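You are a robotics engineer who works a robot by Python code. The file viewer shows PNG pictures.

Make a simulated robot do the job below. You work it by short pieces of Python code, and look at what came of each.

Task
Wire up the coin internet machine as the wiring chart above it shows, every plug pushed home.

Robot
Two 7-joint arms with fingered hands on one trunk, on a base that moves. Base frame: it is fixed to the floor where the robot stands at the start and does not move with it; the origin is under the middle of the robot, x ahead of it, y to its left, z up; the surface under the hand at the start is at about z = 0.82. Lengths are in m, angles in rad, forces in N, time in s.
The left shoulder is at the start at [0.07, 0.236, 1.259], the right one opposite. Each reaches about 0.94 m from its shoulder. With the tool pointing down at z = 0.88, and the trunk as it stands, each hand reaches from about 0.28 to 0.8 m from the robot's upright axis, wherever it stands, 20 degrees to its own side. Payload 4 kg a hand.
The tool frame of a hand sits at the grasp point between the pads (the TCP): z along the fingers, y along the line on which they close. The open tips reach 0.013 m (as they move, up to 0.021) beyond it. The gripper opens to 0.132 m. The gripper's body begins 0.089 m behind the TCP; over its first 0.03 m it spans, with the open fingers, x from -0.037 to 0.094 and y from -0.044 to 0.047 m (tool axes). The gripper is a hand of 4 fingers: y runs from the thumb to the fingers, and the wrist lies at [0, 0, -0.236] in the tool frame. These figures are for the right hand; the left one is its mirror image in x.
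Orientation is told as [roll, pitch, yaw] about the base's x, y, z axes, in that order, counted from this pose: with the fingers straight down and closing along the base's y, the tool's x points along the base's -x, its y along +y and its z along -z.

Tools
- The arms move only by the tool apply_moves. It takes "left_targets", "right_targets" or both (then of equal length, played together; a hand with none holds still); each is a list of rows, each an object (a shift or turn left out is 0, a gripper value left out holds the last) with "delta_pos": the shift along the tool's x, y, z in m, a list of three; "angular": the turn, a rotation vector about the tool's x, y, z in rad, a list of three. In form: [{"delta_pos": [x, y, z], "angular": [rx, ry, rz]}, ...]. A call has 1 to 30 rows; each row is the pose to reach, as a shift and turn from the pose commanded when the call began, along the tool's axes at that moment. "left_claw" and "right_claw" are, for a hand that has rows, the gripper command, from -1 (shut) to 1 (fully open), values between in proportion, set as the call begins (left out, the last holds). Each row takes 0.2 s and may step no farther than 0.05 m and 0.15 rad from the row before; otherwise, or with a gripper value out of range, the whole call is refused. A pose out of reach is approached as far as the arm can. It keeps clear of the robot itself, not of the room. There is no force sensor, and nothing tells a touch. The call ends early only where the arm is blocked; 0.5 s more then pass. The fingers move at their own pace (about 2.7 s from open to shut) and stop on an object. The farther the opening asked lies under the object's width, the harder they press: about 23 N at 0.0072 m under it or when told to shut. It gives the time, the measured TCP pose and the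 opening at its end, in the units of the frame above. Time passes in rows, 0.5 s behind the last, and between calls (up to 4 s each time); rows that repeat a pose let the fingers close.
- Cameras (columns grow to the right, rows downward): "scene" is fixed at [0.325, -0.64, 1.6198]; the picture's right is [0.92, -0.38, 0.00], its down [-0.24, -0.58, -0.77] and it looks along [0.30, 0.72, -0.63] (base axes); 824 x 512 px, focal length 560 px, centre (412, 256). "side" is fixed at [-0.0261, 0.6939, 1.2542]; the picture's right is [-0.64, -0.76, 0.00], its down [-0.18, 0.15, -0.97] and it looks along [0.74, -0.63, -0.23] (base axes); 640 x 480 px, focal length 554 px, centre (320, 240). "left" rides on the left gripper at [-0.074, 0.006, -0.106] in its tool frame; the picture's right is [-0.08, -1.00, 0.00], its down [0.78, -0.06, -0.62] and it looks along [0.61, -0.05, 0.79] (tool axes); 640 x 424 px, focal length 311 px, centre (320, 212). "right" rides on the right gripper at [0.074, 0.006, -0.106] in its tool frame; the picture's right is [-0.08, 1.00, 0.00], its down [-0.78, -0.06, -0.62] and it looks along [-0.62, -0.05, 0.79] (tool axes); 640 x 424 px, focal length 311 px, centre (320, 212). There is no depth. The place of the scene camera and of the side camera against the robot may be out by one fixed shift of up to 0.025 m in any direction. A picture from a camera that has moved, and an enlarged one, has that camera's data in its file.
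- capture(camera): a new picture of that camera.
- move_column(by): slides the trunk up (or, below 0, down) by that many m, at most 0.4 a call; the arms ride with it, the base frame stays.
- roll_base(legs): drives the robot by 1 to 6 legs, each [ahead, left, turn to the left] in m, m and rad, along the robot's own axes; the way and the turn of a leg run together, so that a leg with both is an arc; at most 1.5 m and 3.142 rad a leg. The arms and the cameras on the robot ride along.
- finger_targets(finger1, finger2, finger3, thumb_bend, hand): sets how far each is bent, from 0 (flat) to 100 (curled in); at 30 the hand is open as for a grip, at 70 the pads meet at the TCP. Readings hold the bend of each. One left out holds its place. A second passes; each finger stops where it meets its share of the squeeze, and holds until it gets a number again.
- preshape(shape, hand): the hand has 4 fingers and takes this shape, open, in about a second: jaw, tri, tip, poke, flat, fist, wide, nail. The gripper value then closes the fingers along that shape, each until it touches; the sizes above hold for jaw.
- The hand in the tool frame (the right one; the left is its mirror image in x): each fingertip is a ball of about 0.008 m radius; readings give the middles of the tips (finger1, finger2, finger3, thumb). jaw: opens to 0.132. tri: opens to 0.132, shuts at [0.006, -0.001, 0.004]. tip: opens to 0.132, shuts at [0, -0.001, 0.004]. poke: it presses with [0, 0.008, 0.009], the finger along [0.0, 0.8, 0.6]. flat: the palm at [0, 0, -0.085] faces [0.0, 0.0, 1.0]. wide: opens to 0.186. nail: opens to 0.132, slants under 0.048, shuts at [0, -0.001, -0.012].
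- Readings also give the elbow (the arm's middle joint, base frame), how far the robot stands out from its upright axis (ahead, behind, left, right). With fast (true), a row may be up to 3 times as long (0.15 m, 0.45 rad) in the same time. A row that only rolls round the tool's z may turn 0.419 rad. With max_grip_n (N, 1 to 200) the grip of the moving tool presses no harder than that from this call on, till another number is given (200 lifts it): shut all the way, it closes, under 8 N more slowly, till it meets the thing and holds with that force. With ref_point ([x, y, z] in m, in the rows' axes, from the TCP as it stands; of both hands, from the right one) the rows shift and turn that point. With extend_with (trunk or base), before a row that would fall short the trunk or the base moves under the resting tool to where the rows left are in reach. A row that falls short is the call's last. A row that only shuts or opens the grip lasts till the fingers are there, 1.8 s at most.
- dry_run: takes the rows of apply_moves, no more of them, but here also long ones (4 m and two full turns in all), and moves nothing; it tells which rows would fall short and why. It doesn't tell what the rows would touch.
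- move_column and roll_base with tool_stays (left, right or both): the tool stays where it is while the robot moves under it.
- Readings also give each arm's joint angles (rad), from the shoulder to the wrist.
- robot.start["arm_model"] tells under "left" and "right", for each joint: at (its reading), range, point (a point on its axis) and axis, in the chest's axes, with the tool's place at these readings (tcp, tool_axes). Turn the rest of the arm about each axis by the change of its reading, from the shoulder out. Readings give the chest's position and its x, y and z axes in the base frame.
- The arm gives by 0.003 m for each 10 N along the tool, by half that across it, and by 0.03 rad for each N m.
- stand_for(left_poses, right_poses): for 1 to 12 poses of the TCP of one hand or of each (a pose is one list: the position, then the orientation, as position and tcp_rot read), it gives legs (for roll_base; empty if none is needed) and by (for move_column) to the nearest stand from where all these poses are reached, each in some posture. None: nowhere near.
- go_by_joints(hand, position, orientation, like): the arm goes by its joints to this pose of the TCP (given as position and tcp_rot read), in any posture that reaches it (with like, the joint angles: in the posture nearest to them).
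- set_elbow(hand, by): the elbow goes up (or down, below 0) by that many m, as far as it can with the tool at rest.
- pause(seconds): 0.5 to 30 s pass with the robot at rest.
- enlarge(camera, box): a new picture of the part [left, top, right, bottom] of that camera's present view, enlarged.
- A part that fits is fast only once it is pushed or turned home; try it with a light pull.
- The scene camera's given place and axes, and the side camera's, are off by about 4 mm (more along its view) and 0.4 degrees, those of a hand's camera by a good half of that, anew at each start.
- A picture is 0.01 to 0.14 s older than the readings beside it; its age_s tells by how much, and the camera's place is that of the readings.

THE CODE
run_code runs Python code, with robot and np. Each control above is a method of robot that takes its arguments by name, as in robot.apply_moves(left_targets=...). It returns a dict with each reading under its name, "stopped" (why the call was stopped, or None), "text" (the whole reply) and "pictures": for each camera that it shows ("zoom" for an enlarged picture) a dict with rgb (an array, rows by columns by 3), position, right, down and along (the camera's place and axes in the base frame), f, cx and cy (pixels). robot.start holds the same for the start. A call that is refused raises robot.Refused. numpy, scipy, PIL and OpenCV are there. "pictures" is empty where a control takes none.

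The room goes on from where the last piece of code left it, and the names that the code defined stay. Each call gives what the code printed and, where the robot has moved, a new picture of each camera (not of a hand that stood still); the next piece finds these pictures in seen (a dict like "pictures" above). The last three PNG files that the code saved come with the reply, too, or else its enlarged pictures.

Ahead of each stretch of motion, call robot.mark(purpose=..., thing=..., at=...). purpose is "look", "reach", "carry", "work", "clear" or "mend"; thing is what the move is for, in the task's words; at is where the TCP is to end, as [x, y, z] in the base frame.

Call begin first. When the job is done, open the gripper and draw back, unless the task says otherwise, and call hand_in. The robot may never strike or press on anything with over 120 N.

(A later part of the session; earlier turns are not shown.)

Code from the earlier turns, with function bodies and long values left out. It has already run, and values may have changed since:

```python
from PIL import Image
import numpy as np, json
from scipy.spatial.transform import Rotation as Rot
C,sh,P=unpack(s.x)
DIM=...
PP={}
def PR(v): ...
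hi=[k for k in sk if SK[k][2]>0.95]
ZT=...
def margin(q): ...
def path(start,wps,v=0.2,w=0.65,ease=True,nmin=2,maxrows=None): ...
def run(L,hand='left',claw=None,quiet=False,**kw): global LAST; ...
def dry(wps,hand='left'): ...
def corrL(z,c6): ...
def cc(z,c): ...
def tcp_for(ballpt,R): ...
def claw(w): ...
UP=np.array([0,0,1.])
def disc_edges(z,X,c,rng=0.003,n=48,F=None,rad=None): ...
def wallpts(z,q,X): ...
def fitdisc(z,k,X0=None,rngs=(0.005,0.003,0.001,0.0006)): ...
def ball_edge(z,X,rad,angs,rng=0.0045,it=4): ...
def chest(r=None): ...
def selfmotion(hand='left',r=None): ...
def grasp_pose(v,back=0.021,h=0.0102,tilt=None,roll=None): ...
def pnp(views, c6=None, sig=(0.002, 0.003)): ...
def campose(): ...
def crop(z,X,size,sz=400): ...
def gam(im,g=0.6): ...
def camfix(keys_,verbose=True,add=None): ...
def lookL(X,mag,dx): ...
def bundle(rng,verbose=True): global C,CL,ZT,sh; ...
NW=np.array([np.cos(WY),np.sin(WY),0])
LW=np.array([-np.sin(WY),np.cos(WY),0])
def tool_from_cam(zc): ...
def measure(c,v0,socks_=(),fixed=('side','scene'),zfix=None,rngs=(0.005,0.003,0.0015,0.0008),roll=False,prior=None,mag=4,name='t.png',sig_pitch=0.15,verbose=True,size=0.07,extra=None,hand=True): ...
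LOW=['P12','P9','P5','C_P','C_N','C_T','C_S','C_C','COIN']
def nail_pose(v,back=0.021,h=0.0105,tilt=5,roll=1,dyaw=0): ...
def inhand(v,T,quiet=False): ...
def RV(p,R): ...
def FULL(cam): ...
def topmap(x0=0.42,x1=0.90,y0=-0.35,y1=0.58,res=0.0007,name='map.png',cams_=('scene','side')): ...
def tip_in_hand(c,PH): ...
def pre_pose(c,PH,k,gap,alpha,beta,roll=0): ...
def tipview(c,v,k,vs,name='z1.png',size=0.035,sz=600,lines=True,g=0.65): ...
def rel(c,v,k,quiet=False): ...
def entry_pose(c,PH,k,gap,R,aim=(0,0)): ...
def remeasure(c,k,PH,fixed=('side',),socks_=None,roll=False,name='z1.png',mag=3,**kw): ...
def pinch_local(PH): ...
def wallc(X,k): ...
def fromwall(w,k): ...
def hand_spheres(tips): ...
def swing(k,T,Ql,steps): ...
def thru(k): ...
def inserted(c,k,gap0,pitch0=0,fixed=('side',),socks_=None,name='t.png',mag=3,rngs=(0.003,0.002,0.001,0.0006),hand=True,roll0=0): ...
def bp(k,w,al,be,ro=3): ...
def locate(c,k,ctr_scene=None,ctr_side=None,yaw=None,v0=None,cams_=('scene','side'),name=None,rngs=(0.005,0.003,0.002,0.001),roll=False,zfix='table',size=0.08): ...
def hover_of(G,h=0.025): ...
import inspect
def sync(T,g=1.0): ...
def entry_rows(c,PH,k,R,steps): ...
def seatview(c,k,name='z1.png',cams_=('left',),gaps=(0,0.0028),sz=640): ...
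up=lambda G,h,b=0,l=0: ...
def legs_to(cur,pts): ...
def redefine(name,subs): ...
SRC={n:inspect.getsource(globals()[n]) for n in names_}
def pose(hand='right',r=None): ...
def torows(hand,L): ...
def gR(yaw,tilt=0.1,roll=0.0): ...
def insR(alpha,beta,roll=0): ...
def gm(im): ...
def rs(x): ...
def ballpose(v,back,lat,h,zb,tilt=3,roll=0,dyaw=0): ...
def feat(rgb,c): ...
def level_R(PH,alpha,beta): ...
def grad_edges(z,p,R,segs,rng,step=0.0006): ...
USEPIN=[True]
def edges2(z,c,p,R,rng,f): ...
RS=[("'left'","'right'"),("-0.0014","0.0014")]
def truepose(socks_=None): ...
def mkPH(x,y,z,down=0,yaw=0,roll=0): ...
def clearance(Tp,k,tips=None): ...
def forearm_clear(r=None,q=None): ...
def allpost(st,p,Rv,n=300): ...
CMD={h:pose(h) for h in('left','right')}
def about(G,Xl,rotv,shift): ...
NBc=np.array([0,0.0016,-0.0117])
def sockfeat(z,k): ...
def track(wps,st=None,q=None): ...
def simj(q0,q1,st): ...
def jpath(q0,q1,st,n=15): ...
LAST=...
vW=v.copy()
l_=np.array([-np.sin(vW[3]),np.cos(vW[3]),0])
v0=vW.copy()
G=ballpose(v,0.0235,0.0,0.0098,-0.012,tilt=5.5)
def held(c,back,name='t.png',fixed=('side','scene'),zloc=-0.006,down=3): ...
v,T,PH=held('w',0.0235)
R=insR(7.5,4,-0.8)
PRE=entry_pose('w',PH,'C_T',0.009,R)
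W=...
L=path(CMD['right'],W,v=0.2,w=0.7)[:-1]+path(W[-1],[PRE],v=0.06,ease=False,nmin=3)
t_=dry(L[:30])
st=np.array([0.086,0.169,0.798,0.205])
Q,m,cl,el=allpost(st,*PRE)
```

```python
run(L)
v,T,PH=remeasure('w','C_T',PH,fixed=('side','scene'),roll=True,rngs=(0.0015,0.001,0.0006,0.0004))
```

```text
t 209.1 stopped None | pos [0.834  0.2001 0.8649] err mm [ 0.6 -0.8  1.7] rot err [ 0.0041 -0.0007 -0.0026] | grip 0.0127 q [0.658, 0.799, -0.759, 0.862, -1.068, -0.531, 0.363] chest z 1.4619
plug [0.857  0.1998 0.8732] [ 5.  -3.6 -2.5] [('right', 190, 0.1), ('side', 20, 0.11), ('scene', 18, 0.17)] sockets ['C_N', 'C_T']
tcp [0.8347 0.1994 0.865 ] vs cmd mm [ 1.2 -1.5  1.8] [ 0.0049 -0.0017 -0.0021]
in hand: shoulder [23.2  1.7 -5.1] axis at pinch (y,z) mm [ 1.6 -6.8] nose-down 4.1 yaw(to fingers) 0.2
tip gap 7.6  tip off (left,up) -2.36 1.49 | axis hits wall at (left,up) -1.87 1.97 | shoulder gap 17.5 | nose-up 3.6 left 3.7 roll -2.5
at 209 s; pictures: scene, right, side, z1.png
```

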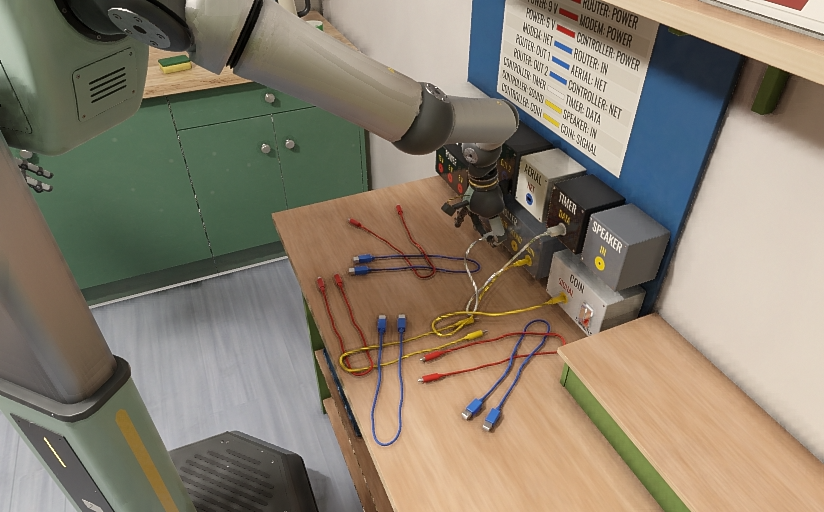

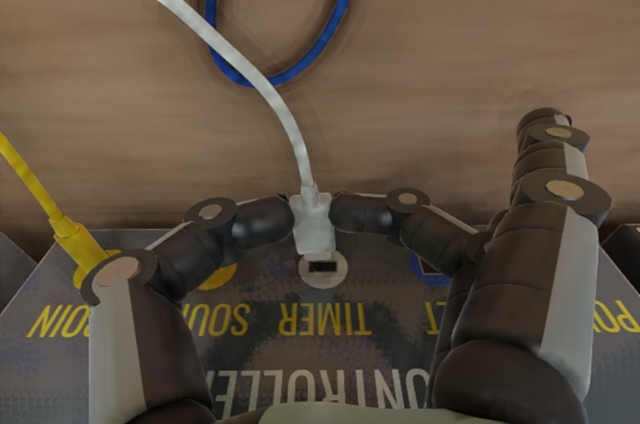

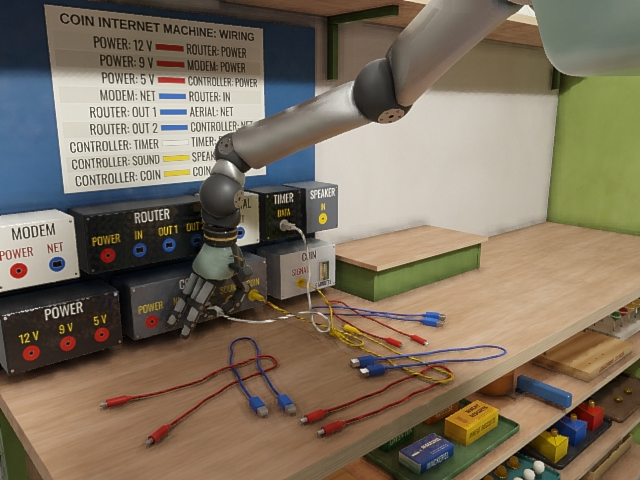

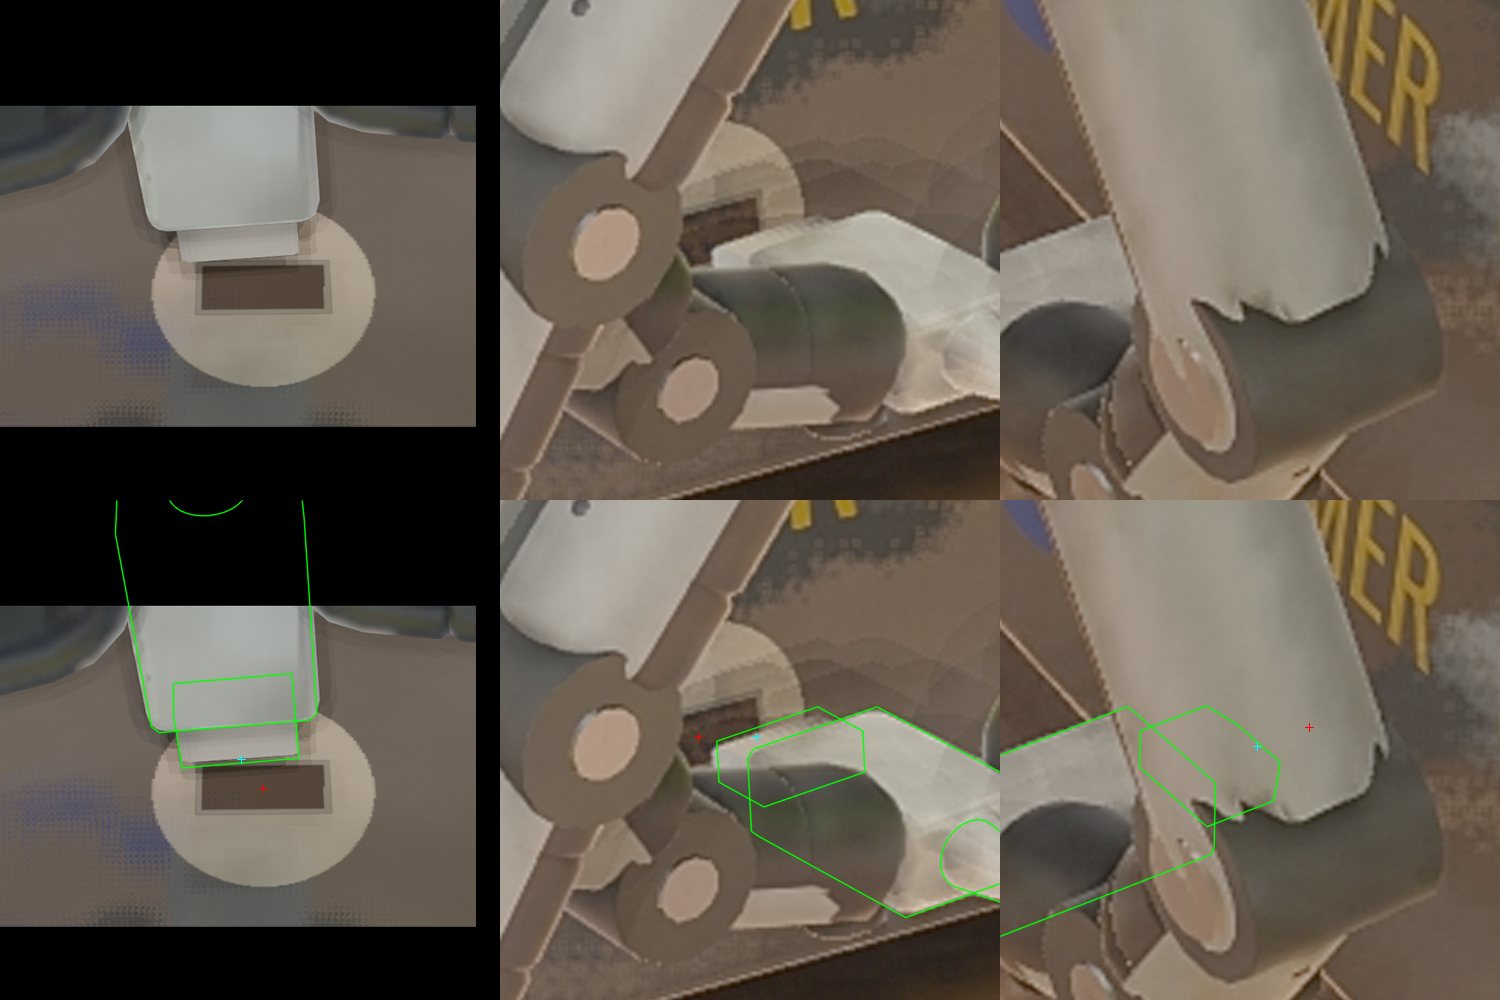

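```python
sync(T,0.7);PH=(PH[0]+[0,0,0.0004],PH[1])
for al in(7.5,9,10.5,12): print(al,[clearance(entry_pose('w',PH,'C_T',g_,insR(al,4,1.3)),'C_T') for g_ in(-0.002,-0.005)])
R=insR(8.5,4,1.3)
L=entry_rows('w',PH,'C_T',R,[(0.005,0),(0.002,0),(0,0),(-0.002,0),(-0.0032,0)])
robot.mark(purpose='work',thing='white plug into CONTROLLER TIMER socket',at=L[-1][0].tolist())
run(L);USEPIN[0]=False
v,T,PH=remeasure('w','C_T',PH,fixed=('side','scene'),roll=True,rngs=(0.0015,0.001,0.0006,0.0004));USEPIN[0]=True;print(clearance(T,'C_T'))
```

```text
7.5 [(0.001, 12), (-0.002, 12)]
9 [(0.0035, 12), (0.0005, 12)]
10.5 [(0.0059, 12), (0.0029, 12)]
12 [(0.0059, 4), (0.0029, 4)]
t 210.3 stopped None | pos [0.8448 0.2032 0.866 ] err mm [-0.6  0.8  2.3] rot err [-0.0019  0.0001 -0.0012] | grip 0.0127 q [0.663, 0.799, -0.754, 0.834, -1.033, -0.497, 0.326] chest z 1.4637
plug [0.8661 0.2021 0.8727] [ 5.1 -0.9 -2.4] [('right', 154, 0.09), ('side', 20, 0.12), ('scene', 18, 0.1)] sockets ['C_T', 'C_C']
tcp [0.845  0.2018 0.8653] vs cmd mm [-0.5 -0.7  1.6] [-0.002  -0.0009 -0.0014]
in hand: shoulder [21.9  1.5 -4.2] axis at pinch (y,z) mm [ 1.4 -7.1] nose-down 7.7 yaw(to fingers) 0.1
tip gap -1.5  tip off (left,up) -0.29 0.55 | axis hits wall at (left,up) -0.39 0.52 | shoulder gap 8.4 | nose-up 0.9 left 3.8 roll -2.4
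(0.0021, 12)
at 210 s; pictures: scene, right, side, z1.png
```

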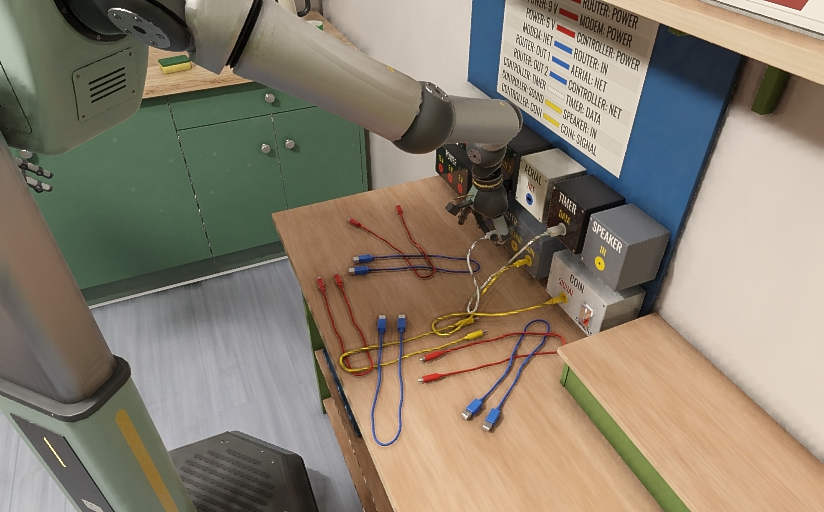

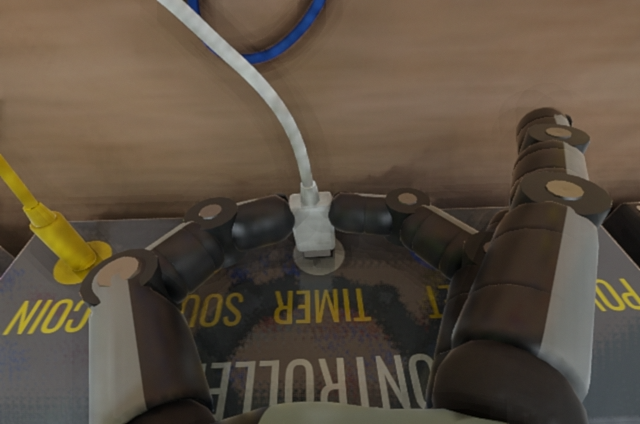

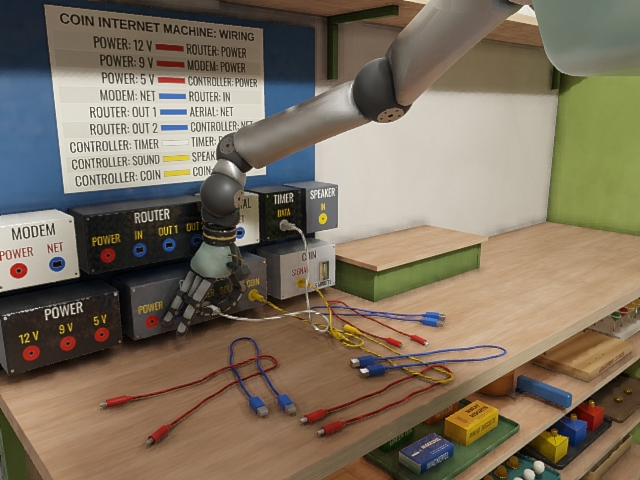

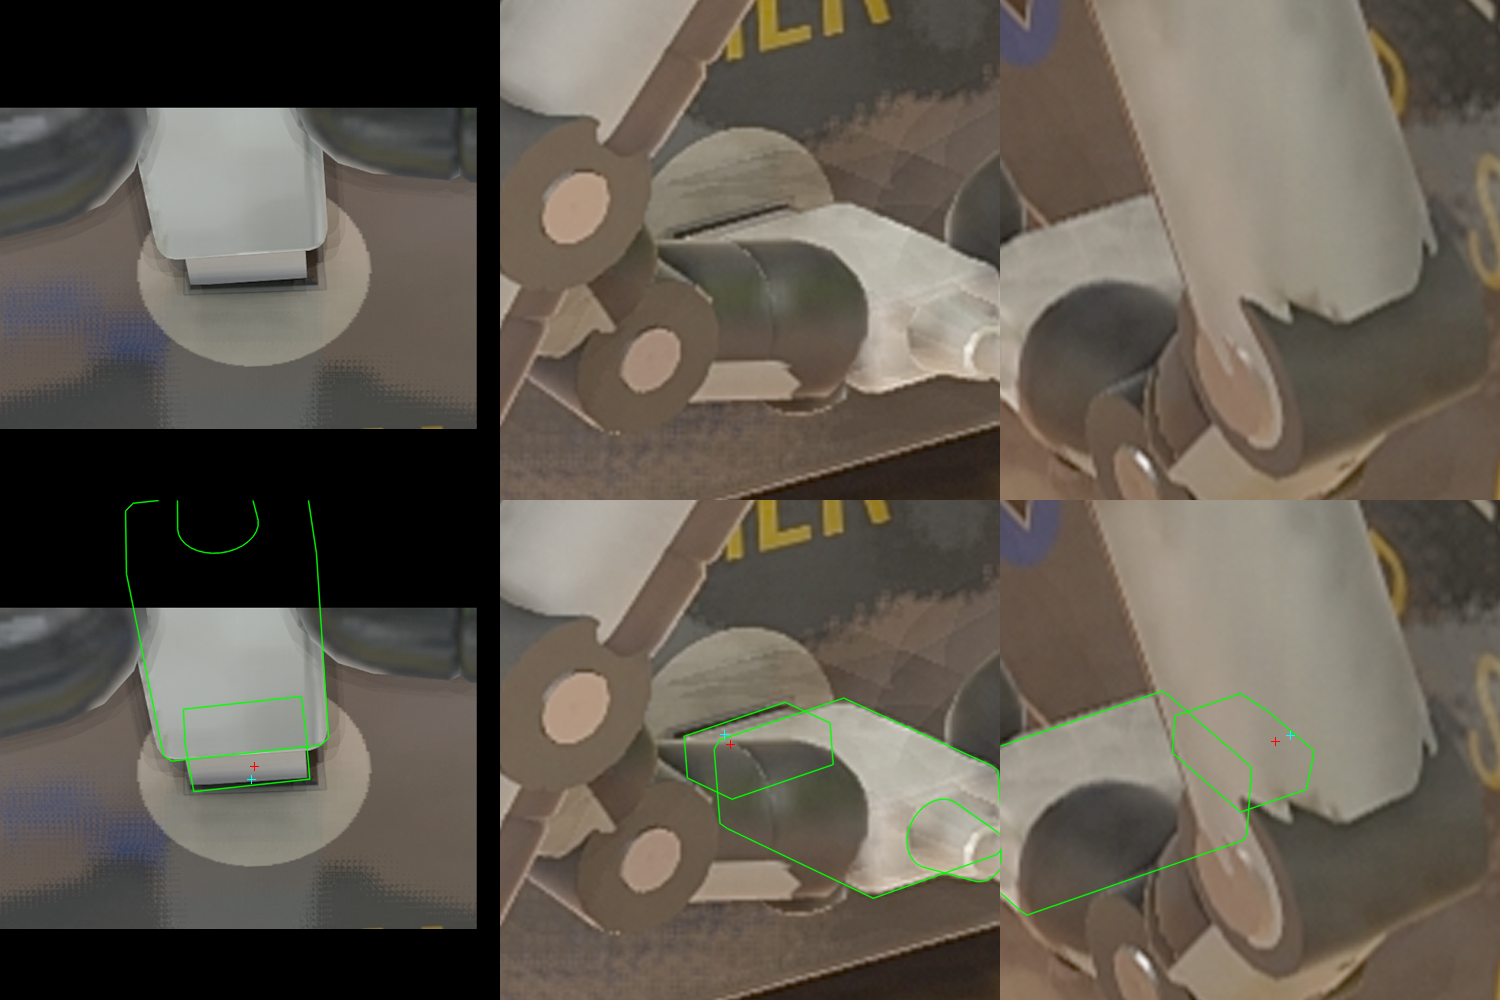

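```python
G0=CMD['right'];Ql=pinch_local(PH)
def push_rows(G0,Ql,steps):
    """steps: (push, left, up, lean back deg, roll deg) about the pinch"""
    out=[]
    for d,l,z_,al,ro in steps:
        R=Rot.from_rotvec(-LW*np.radians(al)).as_matrix()@Rot.from_rotvec(NW*np.radians(ro)).as_matrix()@G0[1]
        out.append((G0[0]+G0[1]@Ql-R@Ql+NW*d+LW*l+UP*z_,R))
    return out
L=push_rows(G0,Ql,[(0,0.0002,-0.0002,0.6,0.8),(0.0005,0.0004,-0.0003,1.2,1.6),(0.0025,0.0004,-0.0003,1.8,1.8),(0.0045,0.0004,-0.0003,2.2,1.8),(0.0065,0.0004,-0.0003,2.5,1.8)])
print(np.degrees(np.arcsin(L[-1][1][:,2]@NW)))
run(L,claw=-1,max_grip_n=18);USEPIN[0]=False
v,T,PH=remeasure('w','C_T',PH,fixed=('side','scene'),roll=True,rngs=(0.0015,0.001,0.0006,0.0004));USEPIN[0]=True;print(clearance(T,'C_T'))
```

```text
10.883251144121562
t 211.6 stopped None | pos [0.8487 0.2041 0.864 ] err mm [-3.5  0.9  0.5] rot err [-0.0049  0.0005  0.0044] | grip 0.0112 q [0.62, 0.824, -0.749, 0.892, -0.97, -0.483, 0.325] chest z 1.4624
plug [0.8694 0.2026 0.8723] [ 4.8 -3.7 -0.5] [('right', 148, 0.04), ('side', 17, 0.17), ('scene', 20, 0.29)] sockets ['C_T', 'C_C']
tcp [0.8489 0.2025 0.864 ] vs cmd mm [-3.4 -0.7  0.5] [-0.0052  0.0009  0.0028]
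in hand: shoulder [21.7  1.5 -4.3] axis at pinch (y,z) mm [ 1.2 -7.1] nose-down 7.3 yaw(to fingers) 0.7
tip gap -4.9  tip off (left,up) 0.10 0.63 | axis hits wall at (left,up) -0.19 0.31 | shoulder gap 5.1 | nose-up 3.7 left 3.5 roll -0.5
(0.0022, 12)
at 212 s; pictures: scene, right, side, z1.png
```

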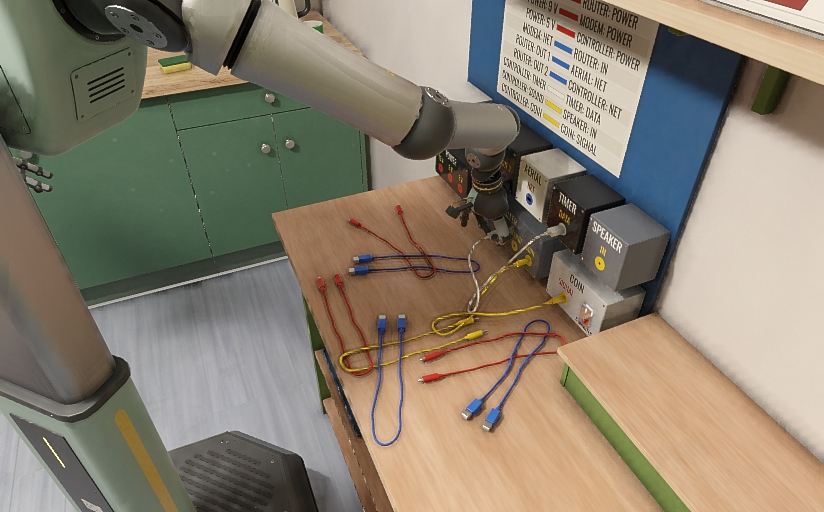

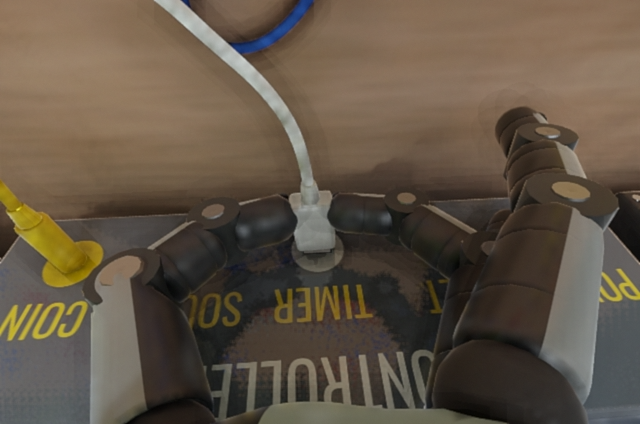

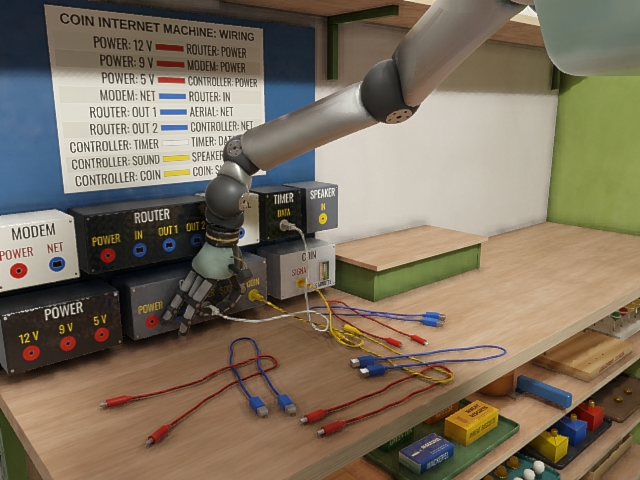

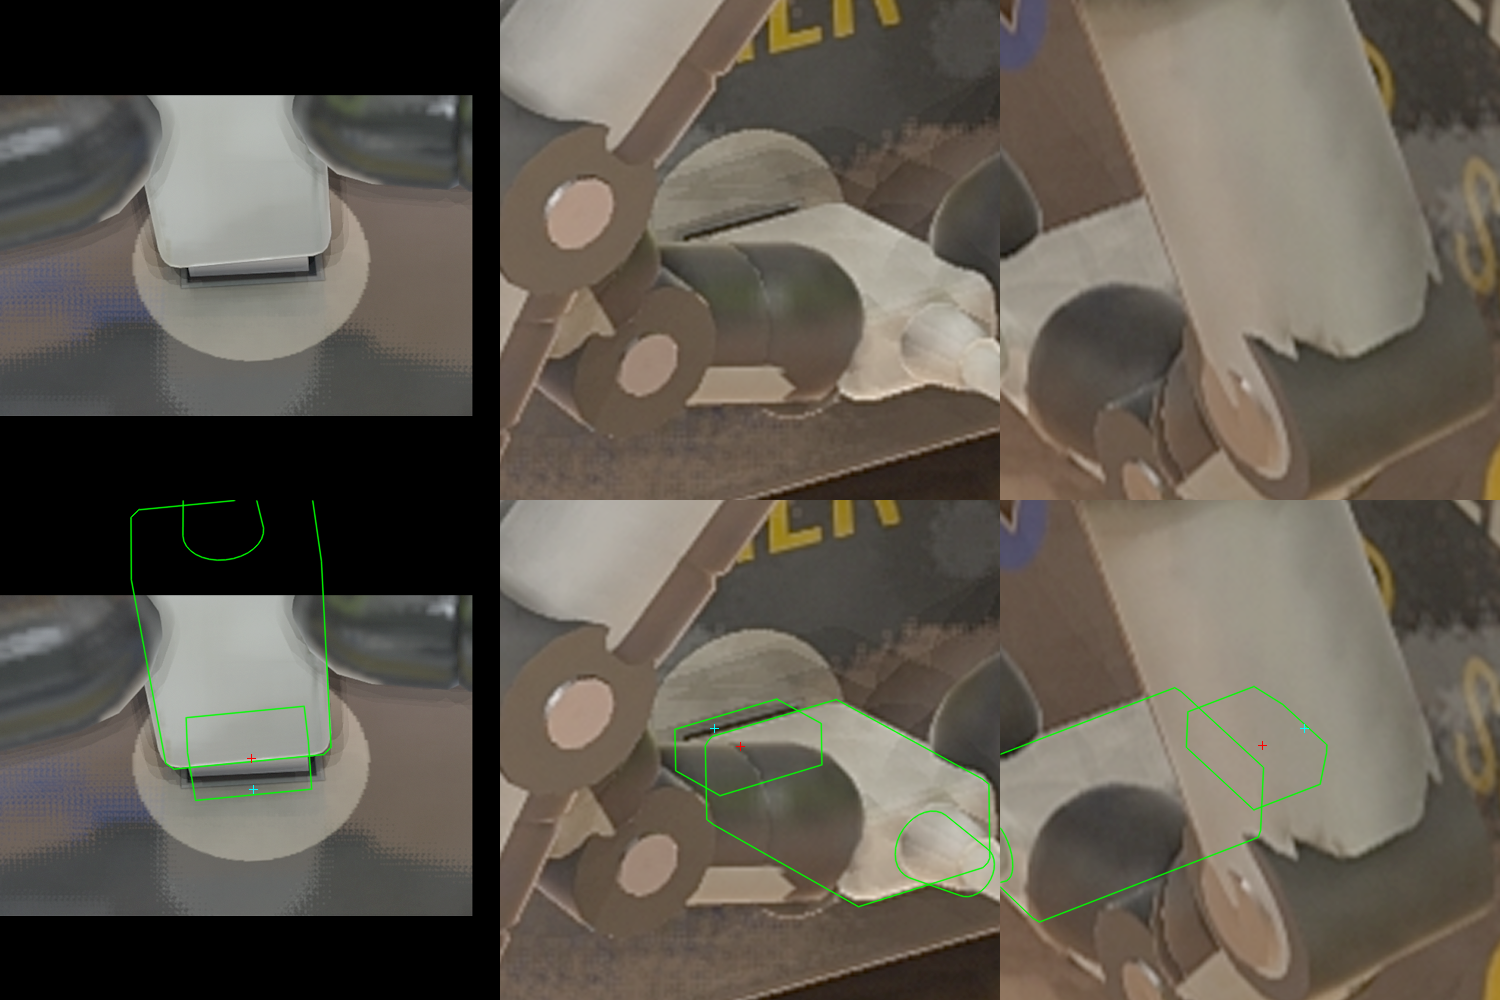

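```python
CN={'w':'white','b':'blue','r':'red','y':'yellow'}
SN={'P12':'POWER 12 V','P9':'POWER 9 V','P5':'POWER 5 V','C_P':'CONTROLLER POWER','C_N':'CONTROLLER NET','C_T':'CONTROLLER TIMER','C_S':'CONTROLLER SOUND','MOD_P':'MODEM POWER','MOD_N':'MODEM NET','RT_P':'ROUTER POWER','RT_IN':'ROUTER IN','RT_O1':'ROUTER OUT 1','RT_O2':'ROUTER OUT 2','AER':'AERIAL NET','SPK':'SPEAKER IN'}
NECK={'w':0.0352,'b':0.0352,'y':0.0343,'r':0.0347}
def to_neck(c,k,v,T,ease,ro=0,al=13,be=3,droop=0.0008,opening=None):
    G0=CMD['right'];G1=up(G0,0,ease);p_,R_=PR(v);gap=-(p_-P[k])@NW
    w=wallc(p_-R_[:,0]*NECK[c],k);w[0]-=0.0006;w[2]-=droop
    G=bp(k,w,al,be,ro)
    robot.mark(purpose='reach',thing='neck of the %s plug in %s socket'%(CN[c],SN[k]),at=G[0].tolist())
    if ease>0.0012: run([up(G0,0,ease/2),G1],quiet=True)
    run([G1]*2+path(G1,[G],v=0.03,nmin=3),claw=claw(DIM[c][1]+0.009 if opening is None else opening),max_grip_n=200)
    USEPIN[0]=False
    v0=v.copy();v,T,vs=measure(c,v0,[s for s in LOW+hi if s!=k or c!='y'],('side','scene'),mag=3,rngs=(0.002,0.0012,0.0008,0.0005),sig_pitch=0.1,prior=thru(k),roll=c in'bw')
    USEPIN[0]=True;rel(c,v,k);inhand(v,T);p_,R_=PR(v)
    print('ball line',np.round(wallc(T[0]+T[1]@NBc,k)*1e3,1),'neck',np.round(wallc(p_-R_[:,0]*NECK[c],k)*1e3,1))
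    return v,T
def push_home(c,k,v,T,ro=0,al=13,be=3,extra=0.007,wn=None):
    sync(T,0.7);p_,R_=PR(v);w=wallc(p_-R_[:,0]*NECK[c],k) if wn is None else np.array(wn);w[2]-=0.0003;w[0]-=0.0003
    G=bp(k,w,al,be,ro);run([G]*3,claw=-1,max_grip_n=20,quiet=True)
    e=-NECK[c]+extra;ds=np.linspace(w[0]+0.0012,e,max(4,int((e-w[0])/0.0028)+1))
    L=[bp(k,[d,w[1]*s_,-0.0005+(w[2]+0.0005)*s_],al,be,ro) for d,s_ in zip(ds,[0.35,0.05]+[0]*9)]
    robot.mark(purpose='work',thing='push the %s plug home in %s socket'%(CN[c],SN[k]),at=L[-1][0].tolist())
    run(L);seatview(c,k,'a.png',cams_=('right',));T=truepose();print('ball line',np.round(wallc(T[0]+T[1]@NBc,k)*1e3,1),LAST['right_fingertips']);return T
v,T=to_neck('w','C_T',v,T,0.003)
```

```text
t 215.1 stopped None | pos [0.836  0.2009 0.8586] err mm [-0.3 -0.6  0.8] rot err [ 0.004  -0.0018  0.0001] | grip 0.0267 q [0.567, 0.84, -0.756, 1.004, -0.944, -0.572, 0.41] chest z 1.4622
plug [0.8695 0.2028 0.8723] [ 6.1 -3.   0.4] [('right', 144, 0.06), ('side', 26, 0.11), ('scene', 4, 0.22)] sockets ['C_N', 'C_T', 'C_S']
tcp [0.8368 0.2004 0.859 ] vs cmd mm [ 0.5 -1.1  1.2] [ 0.0031 -0.0031 -0.001 ]
tip gap -4.9  tip off (left,up) 0.50 0.51 | axis hits wall at (left,up) 0.08 0.25 | shoulder gap 5.0 | nose-up 3.0 left 4.8 roll 0.4
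in hand: shoulder [34.9  0.  -5.5] axis at pinch (y,z) mm [  1.2 -11.8] nose-down 10.2 yaw(to fingers) -1.9
ball line [-40.3  -3.7  -1.9] neck [-40.   -3.3  -1.9]
at 215 s; pictures: scene, right, side, t.png
```

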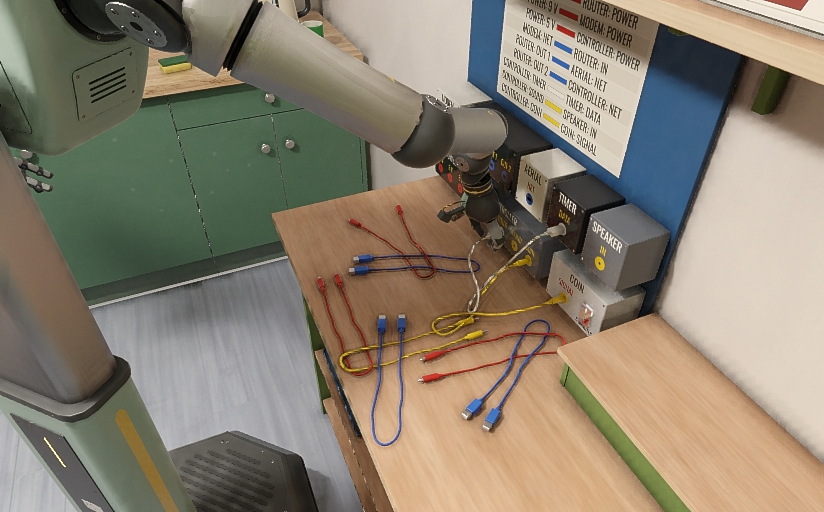

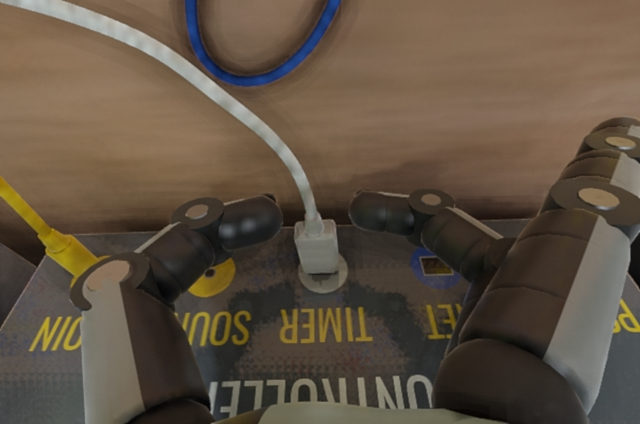

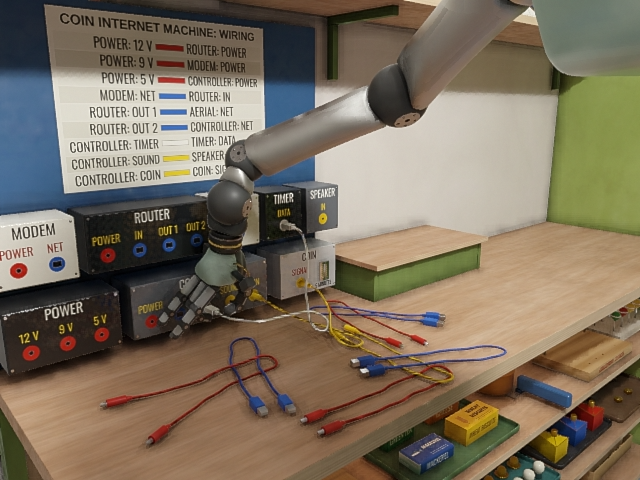

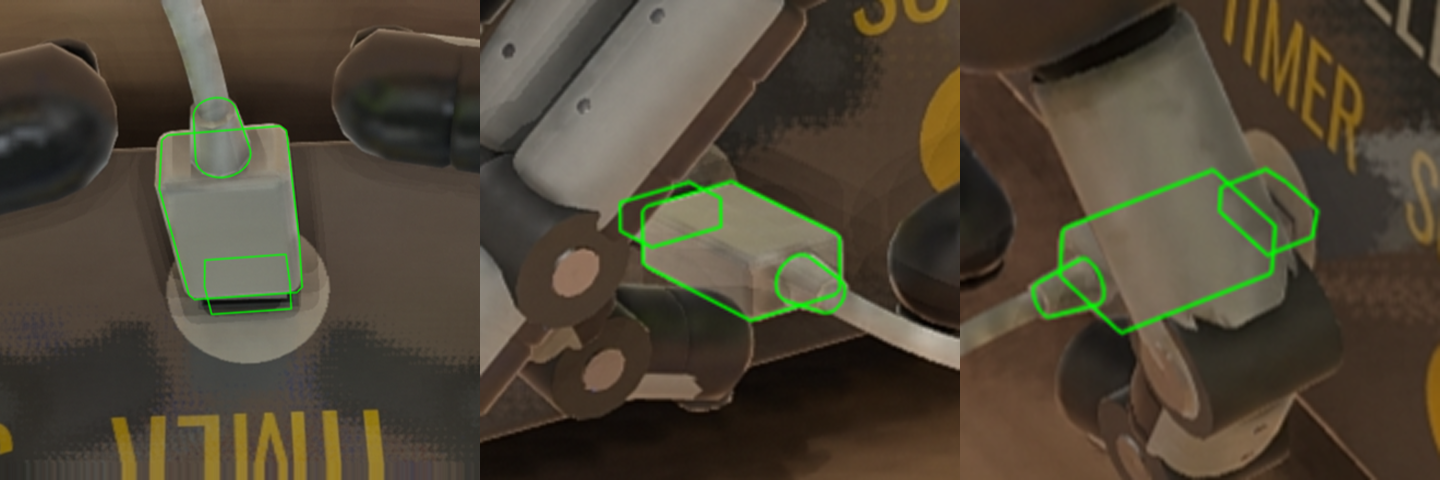

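```python
T=push_home('w','C_T',v,T,extra=0.0075)
topmap(0.42,0.9,-0.25,0.45,0.0006)
```

```text
t 217.7 stopped None | pos [0.8418 0.2039 0.8592] err mm [-7.5 -0.5 -1.2] rot err [-0.005   0.0015  0.0031] | grip 0.0009 q [0.602, 0.815, -0.766, 0.941, -0.949, -0.567, 0.375] chest z 1.4628
right C_T (array([-0. ,  0.8, -2.3]), 9, 0.1)
ball line [-35.7  -0.7  -1.6] [[0.0236, 0.0843, 0.0005], [0.0005, 0.0053, -0.0121], [-0.0227, 0.0858, -0.0001], [-0.0006, -0.0123, -0.0124]]
at 218 s; pictures: scene, right, side, a.png, map.png
```

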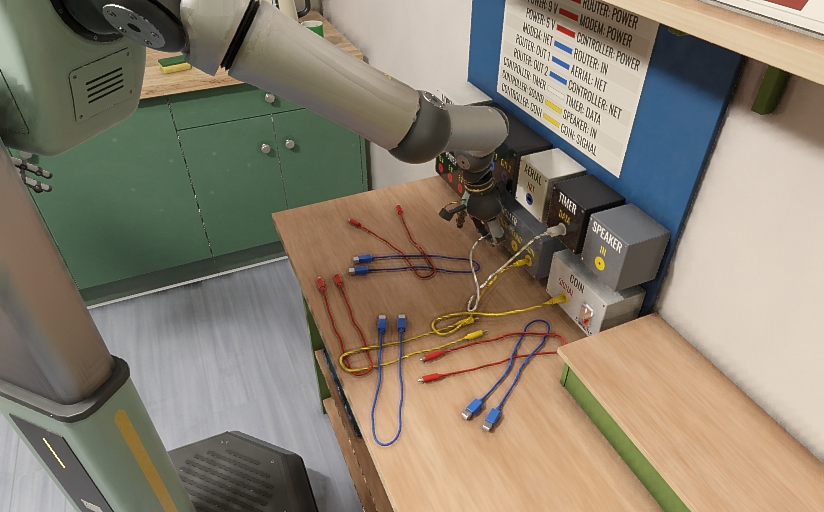

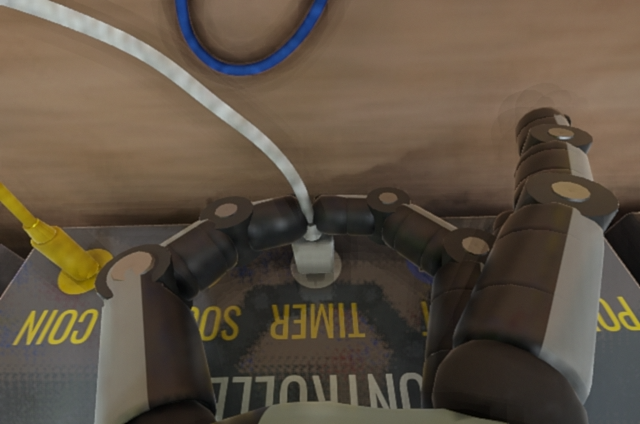

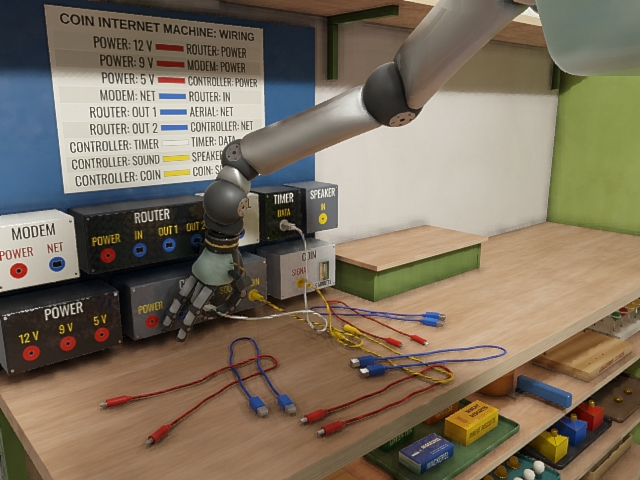

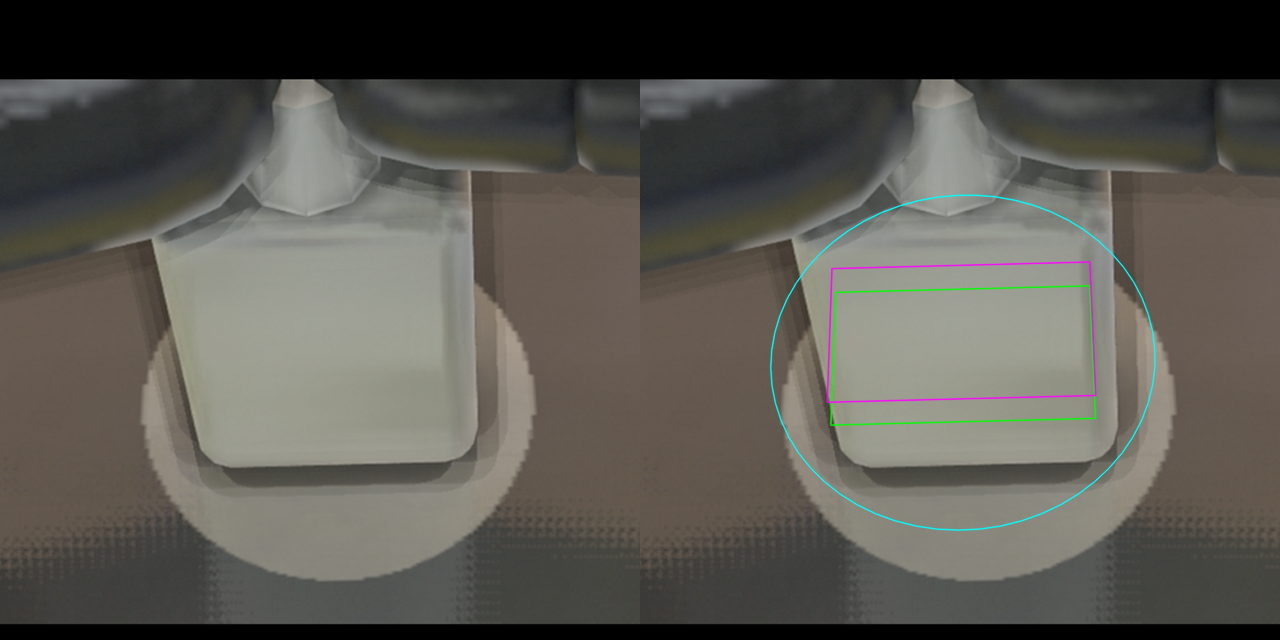

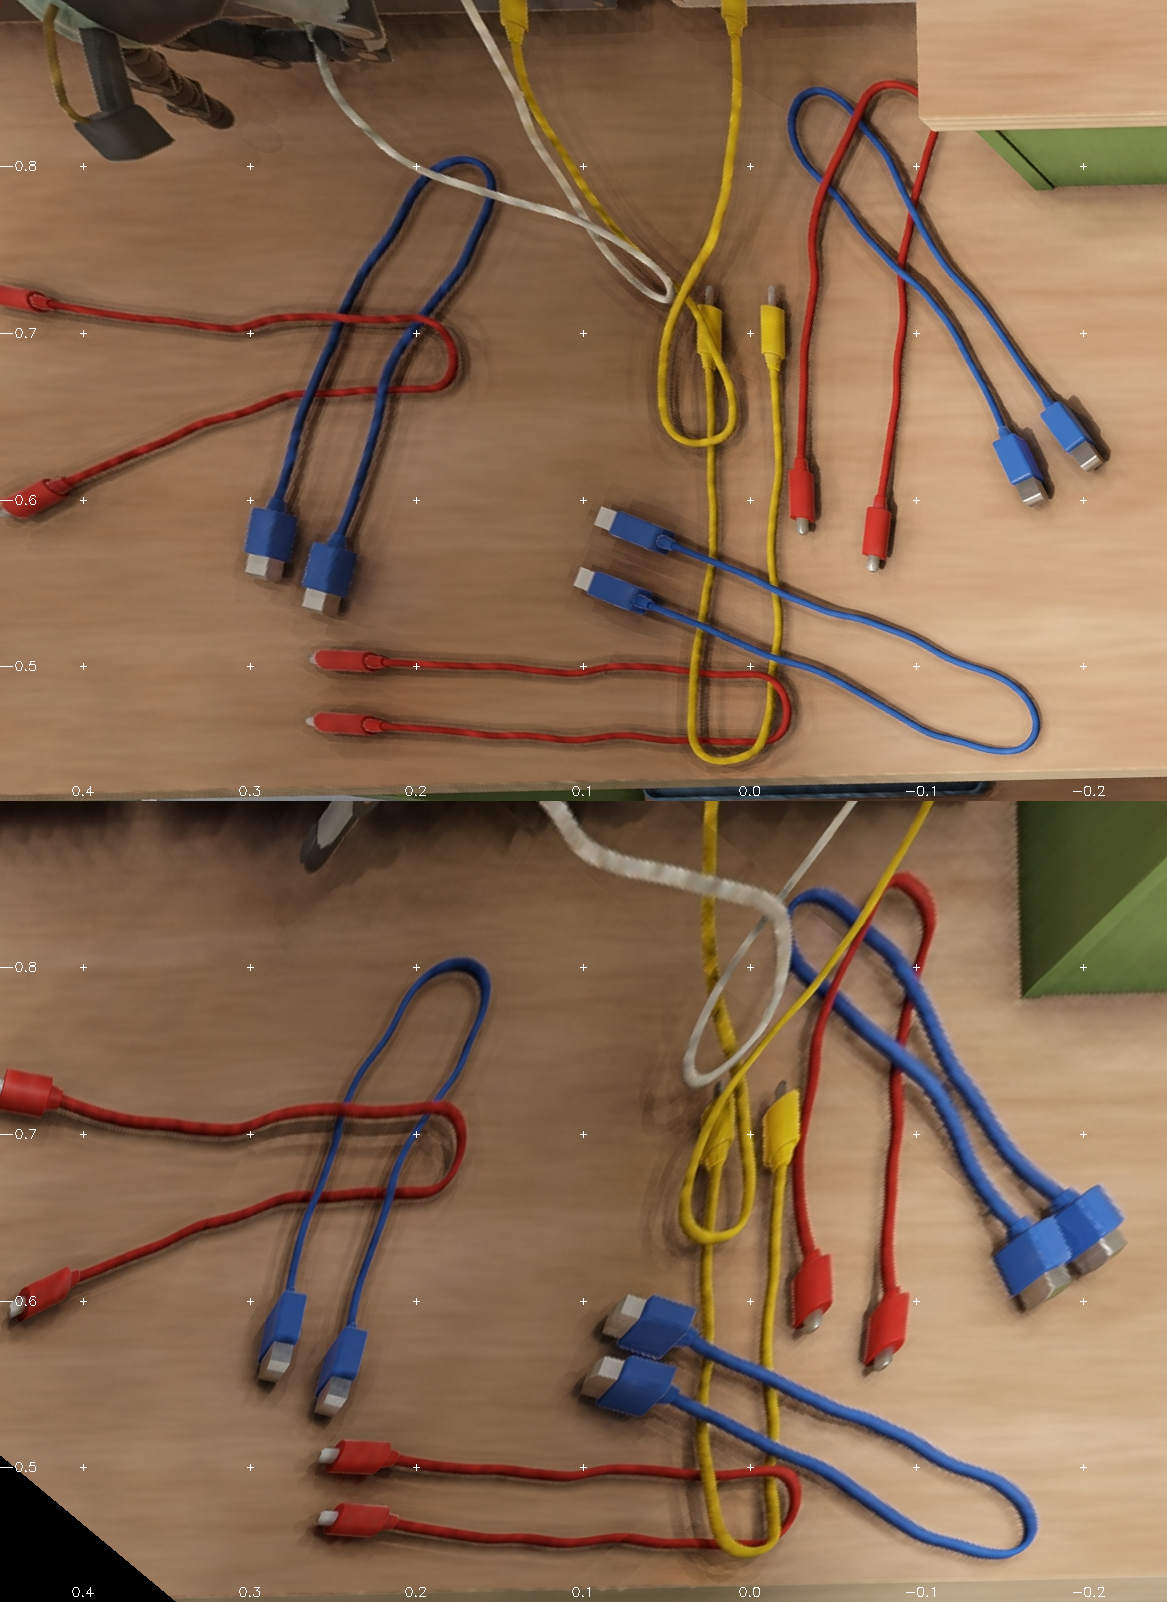

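```python
ims=[locate('b',k,v0=PP[k]) for k in('B2a','B2b')];Image.fromarray(np.vstack(ims)).save('a.png')
SRC['truepose']=inspect.getsource(truepose);DX=[np.zeros(6)]
redefine('truepose',[("    return tool_from_cam(corrL(base,CL+least_squares(rsock,d0,x_scale=1e-3).x))","    DX[0]=least_squares(rsock,d0,x_scale=1e-3).x\n    return tool_from_cam(corrL(base,CL+DX[0]))")])
redefine('seatview',RS+[("np.zeros(6)","DX[0]"),("    tl=[]","    tl=[];truepose()"),("cams_=('right',)","cams_=('right',)")])
seatview('w','C_T','b.png')
vB=PP['B2b'].copy()
def twin_start(c,v,sgn,back,h=0.045,roll=2,tilt=4):
    """hand open 0.06 with one tip in the gap to the twin (sgn=+1: twin on the left/finger side, -1: on the right/thumb side)"""
    lat=-sgn*(0.0391-(DIM[c][1]/2+0.008+0.0022));return ballpose(v,back,lat,h,-0.004,tilt=tilt,roll=roll),lat
Hv,lat0=twin_start('b',vB,-1,0.022)
G0=bp('C_T',[-0.0366,0,-0.0008],13,3,0)
W=[up(G0,0.015,0.004),(G0[0]+UP*0.06-NW*0.05,insR(10,6,0)),(np.array([0.62,0.12,0.925]),gR(np.radians(50),0.08,0.02)),Hv]
print(dry(W),lat0)
```

```text
B2a [0.5843 0.0745 0.826 ] [67.9  2.4 -0. ] [(52, 0.06), (61, 0.05)]
B2b [0.5482 0.0874 0.8264] [68.9  3.3  0. ] [(52, 0.17), (61, 0.06)]
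right C_T (array([-0. , -0. , -0.1]), 50, 0.07)
every row is in reach
right fingertips at the last pose, as now bent (base frame): [[0.433, 0.086, 0.861], [0.515, 0.078, 0.873], [0.447, 0.129, 0.866], [0.531, 0.072, 0.874]] 0.021734805350093003
at 218 s; pictures: scene, side, a.png, b.png
```

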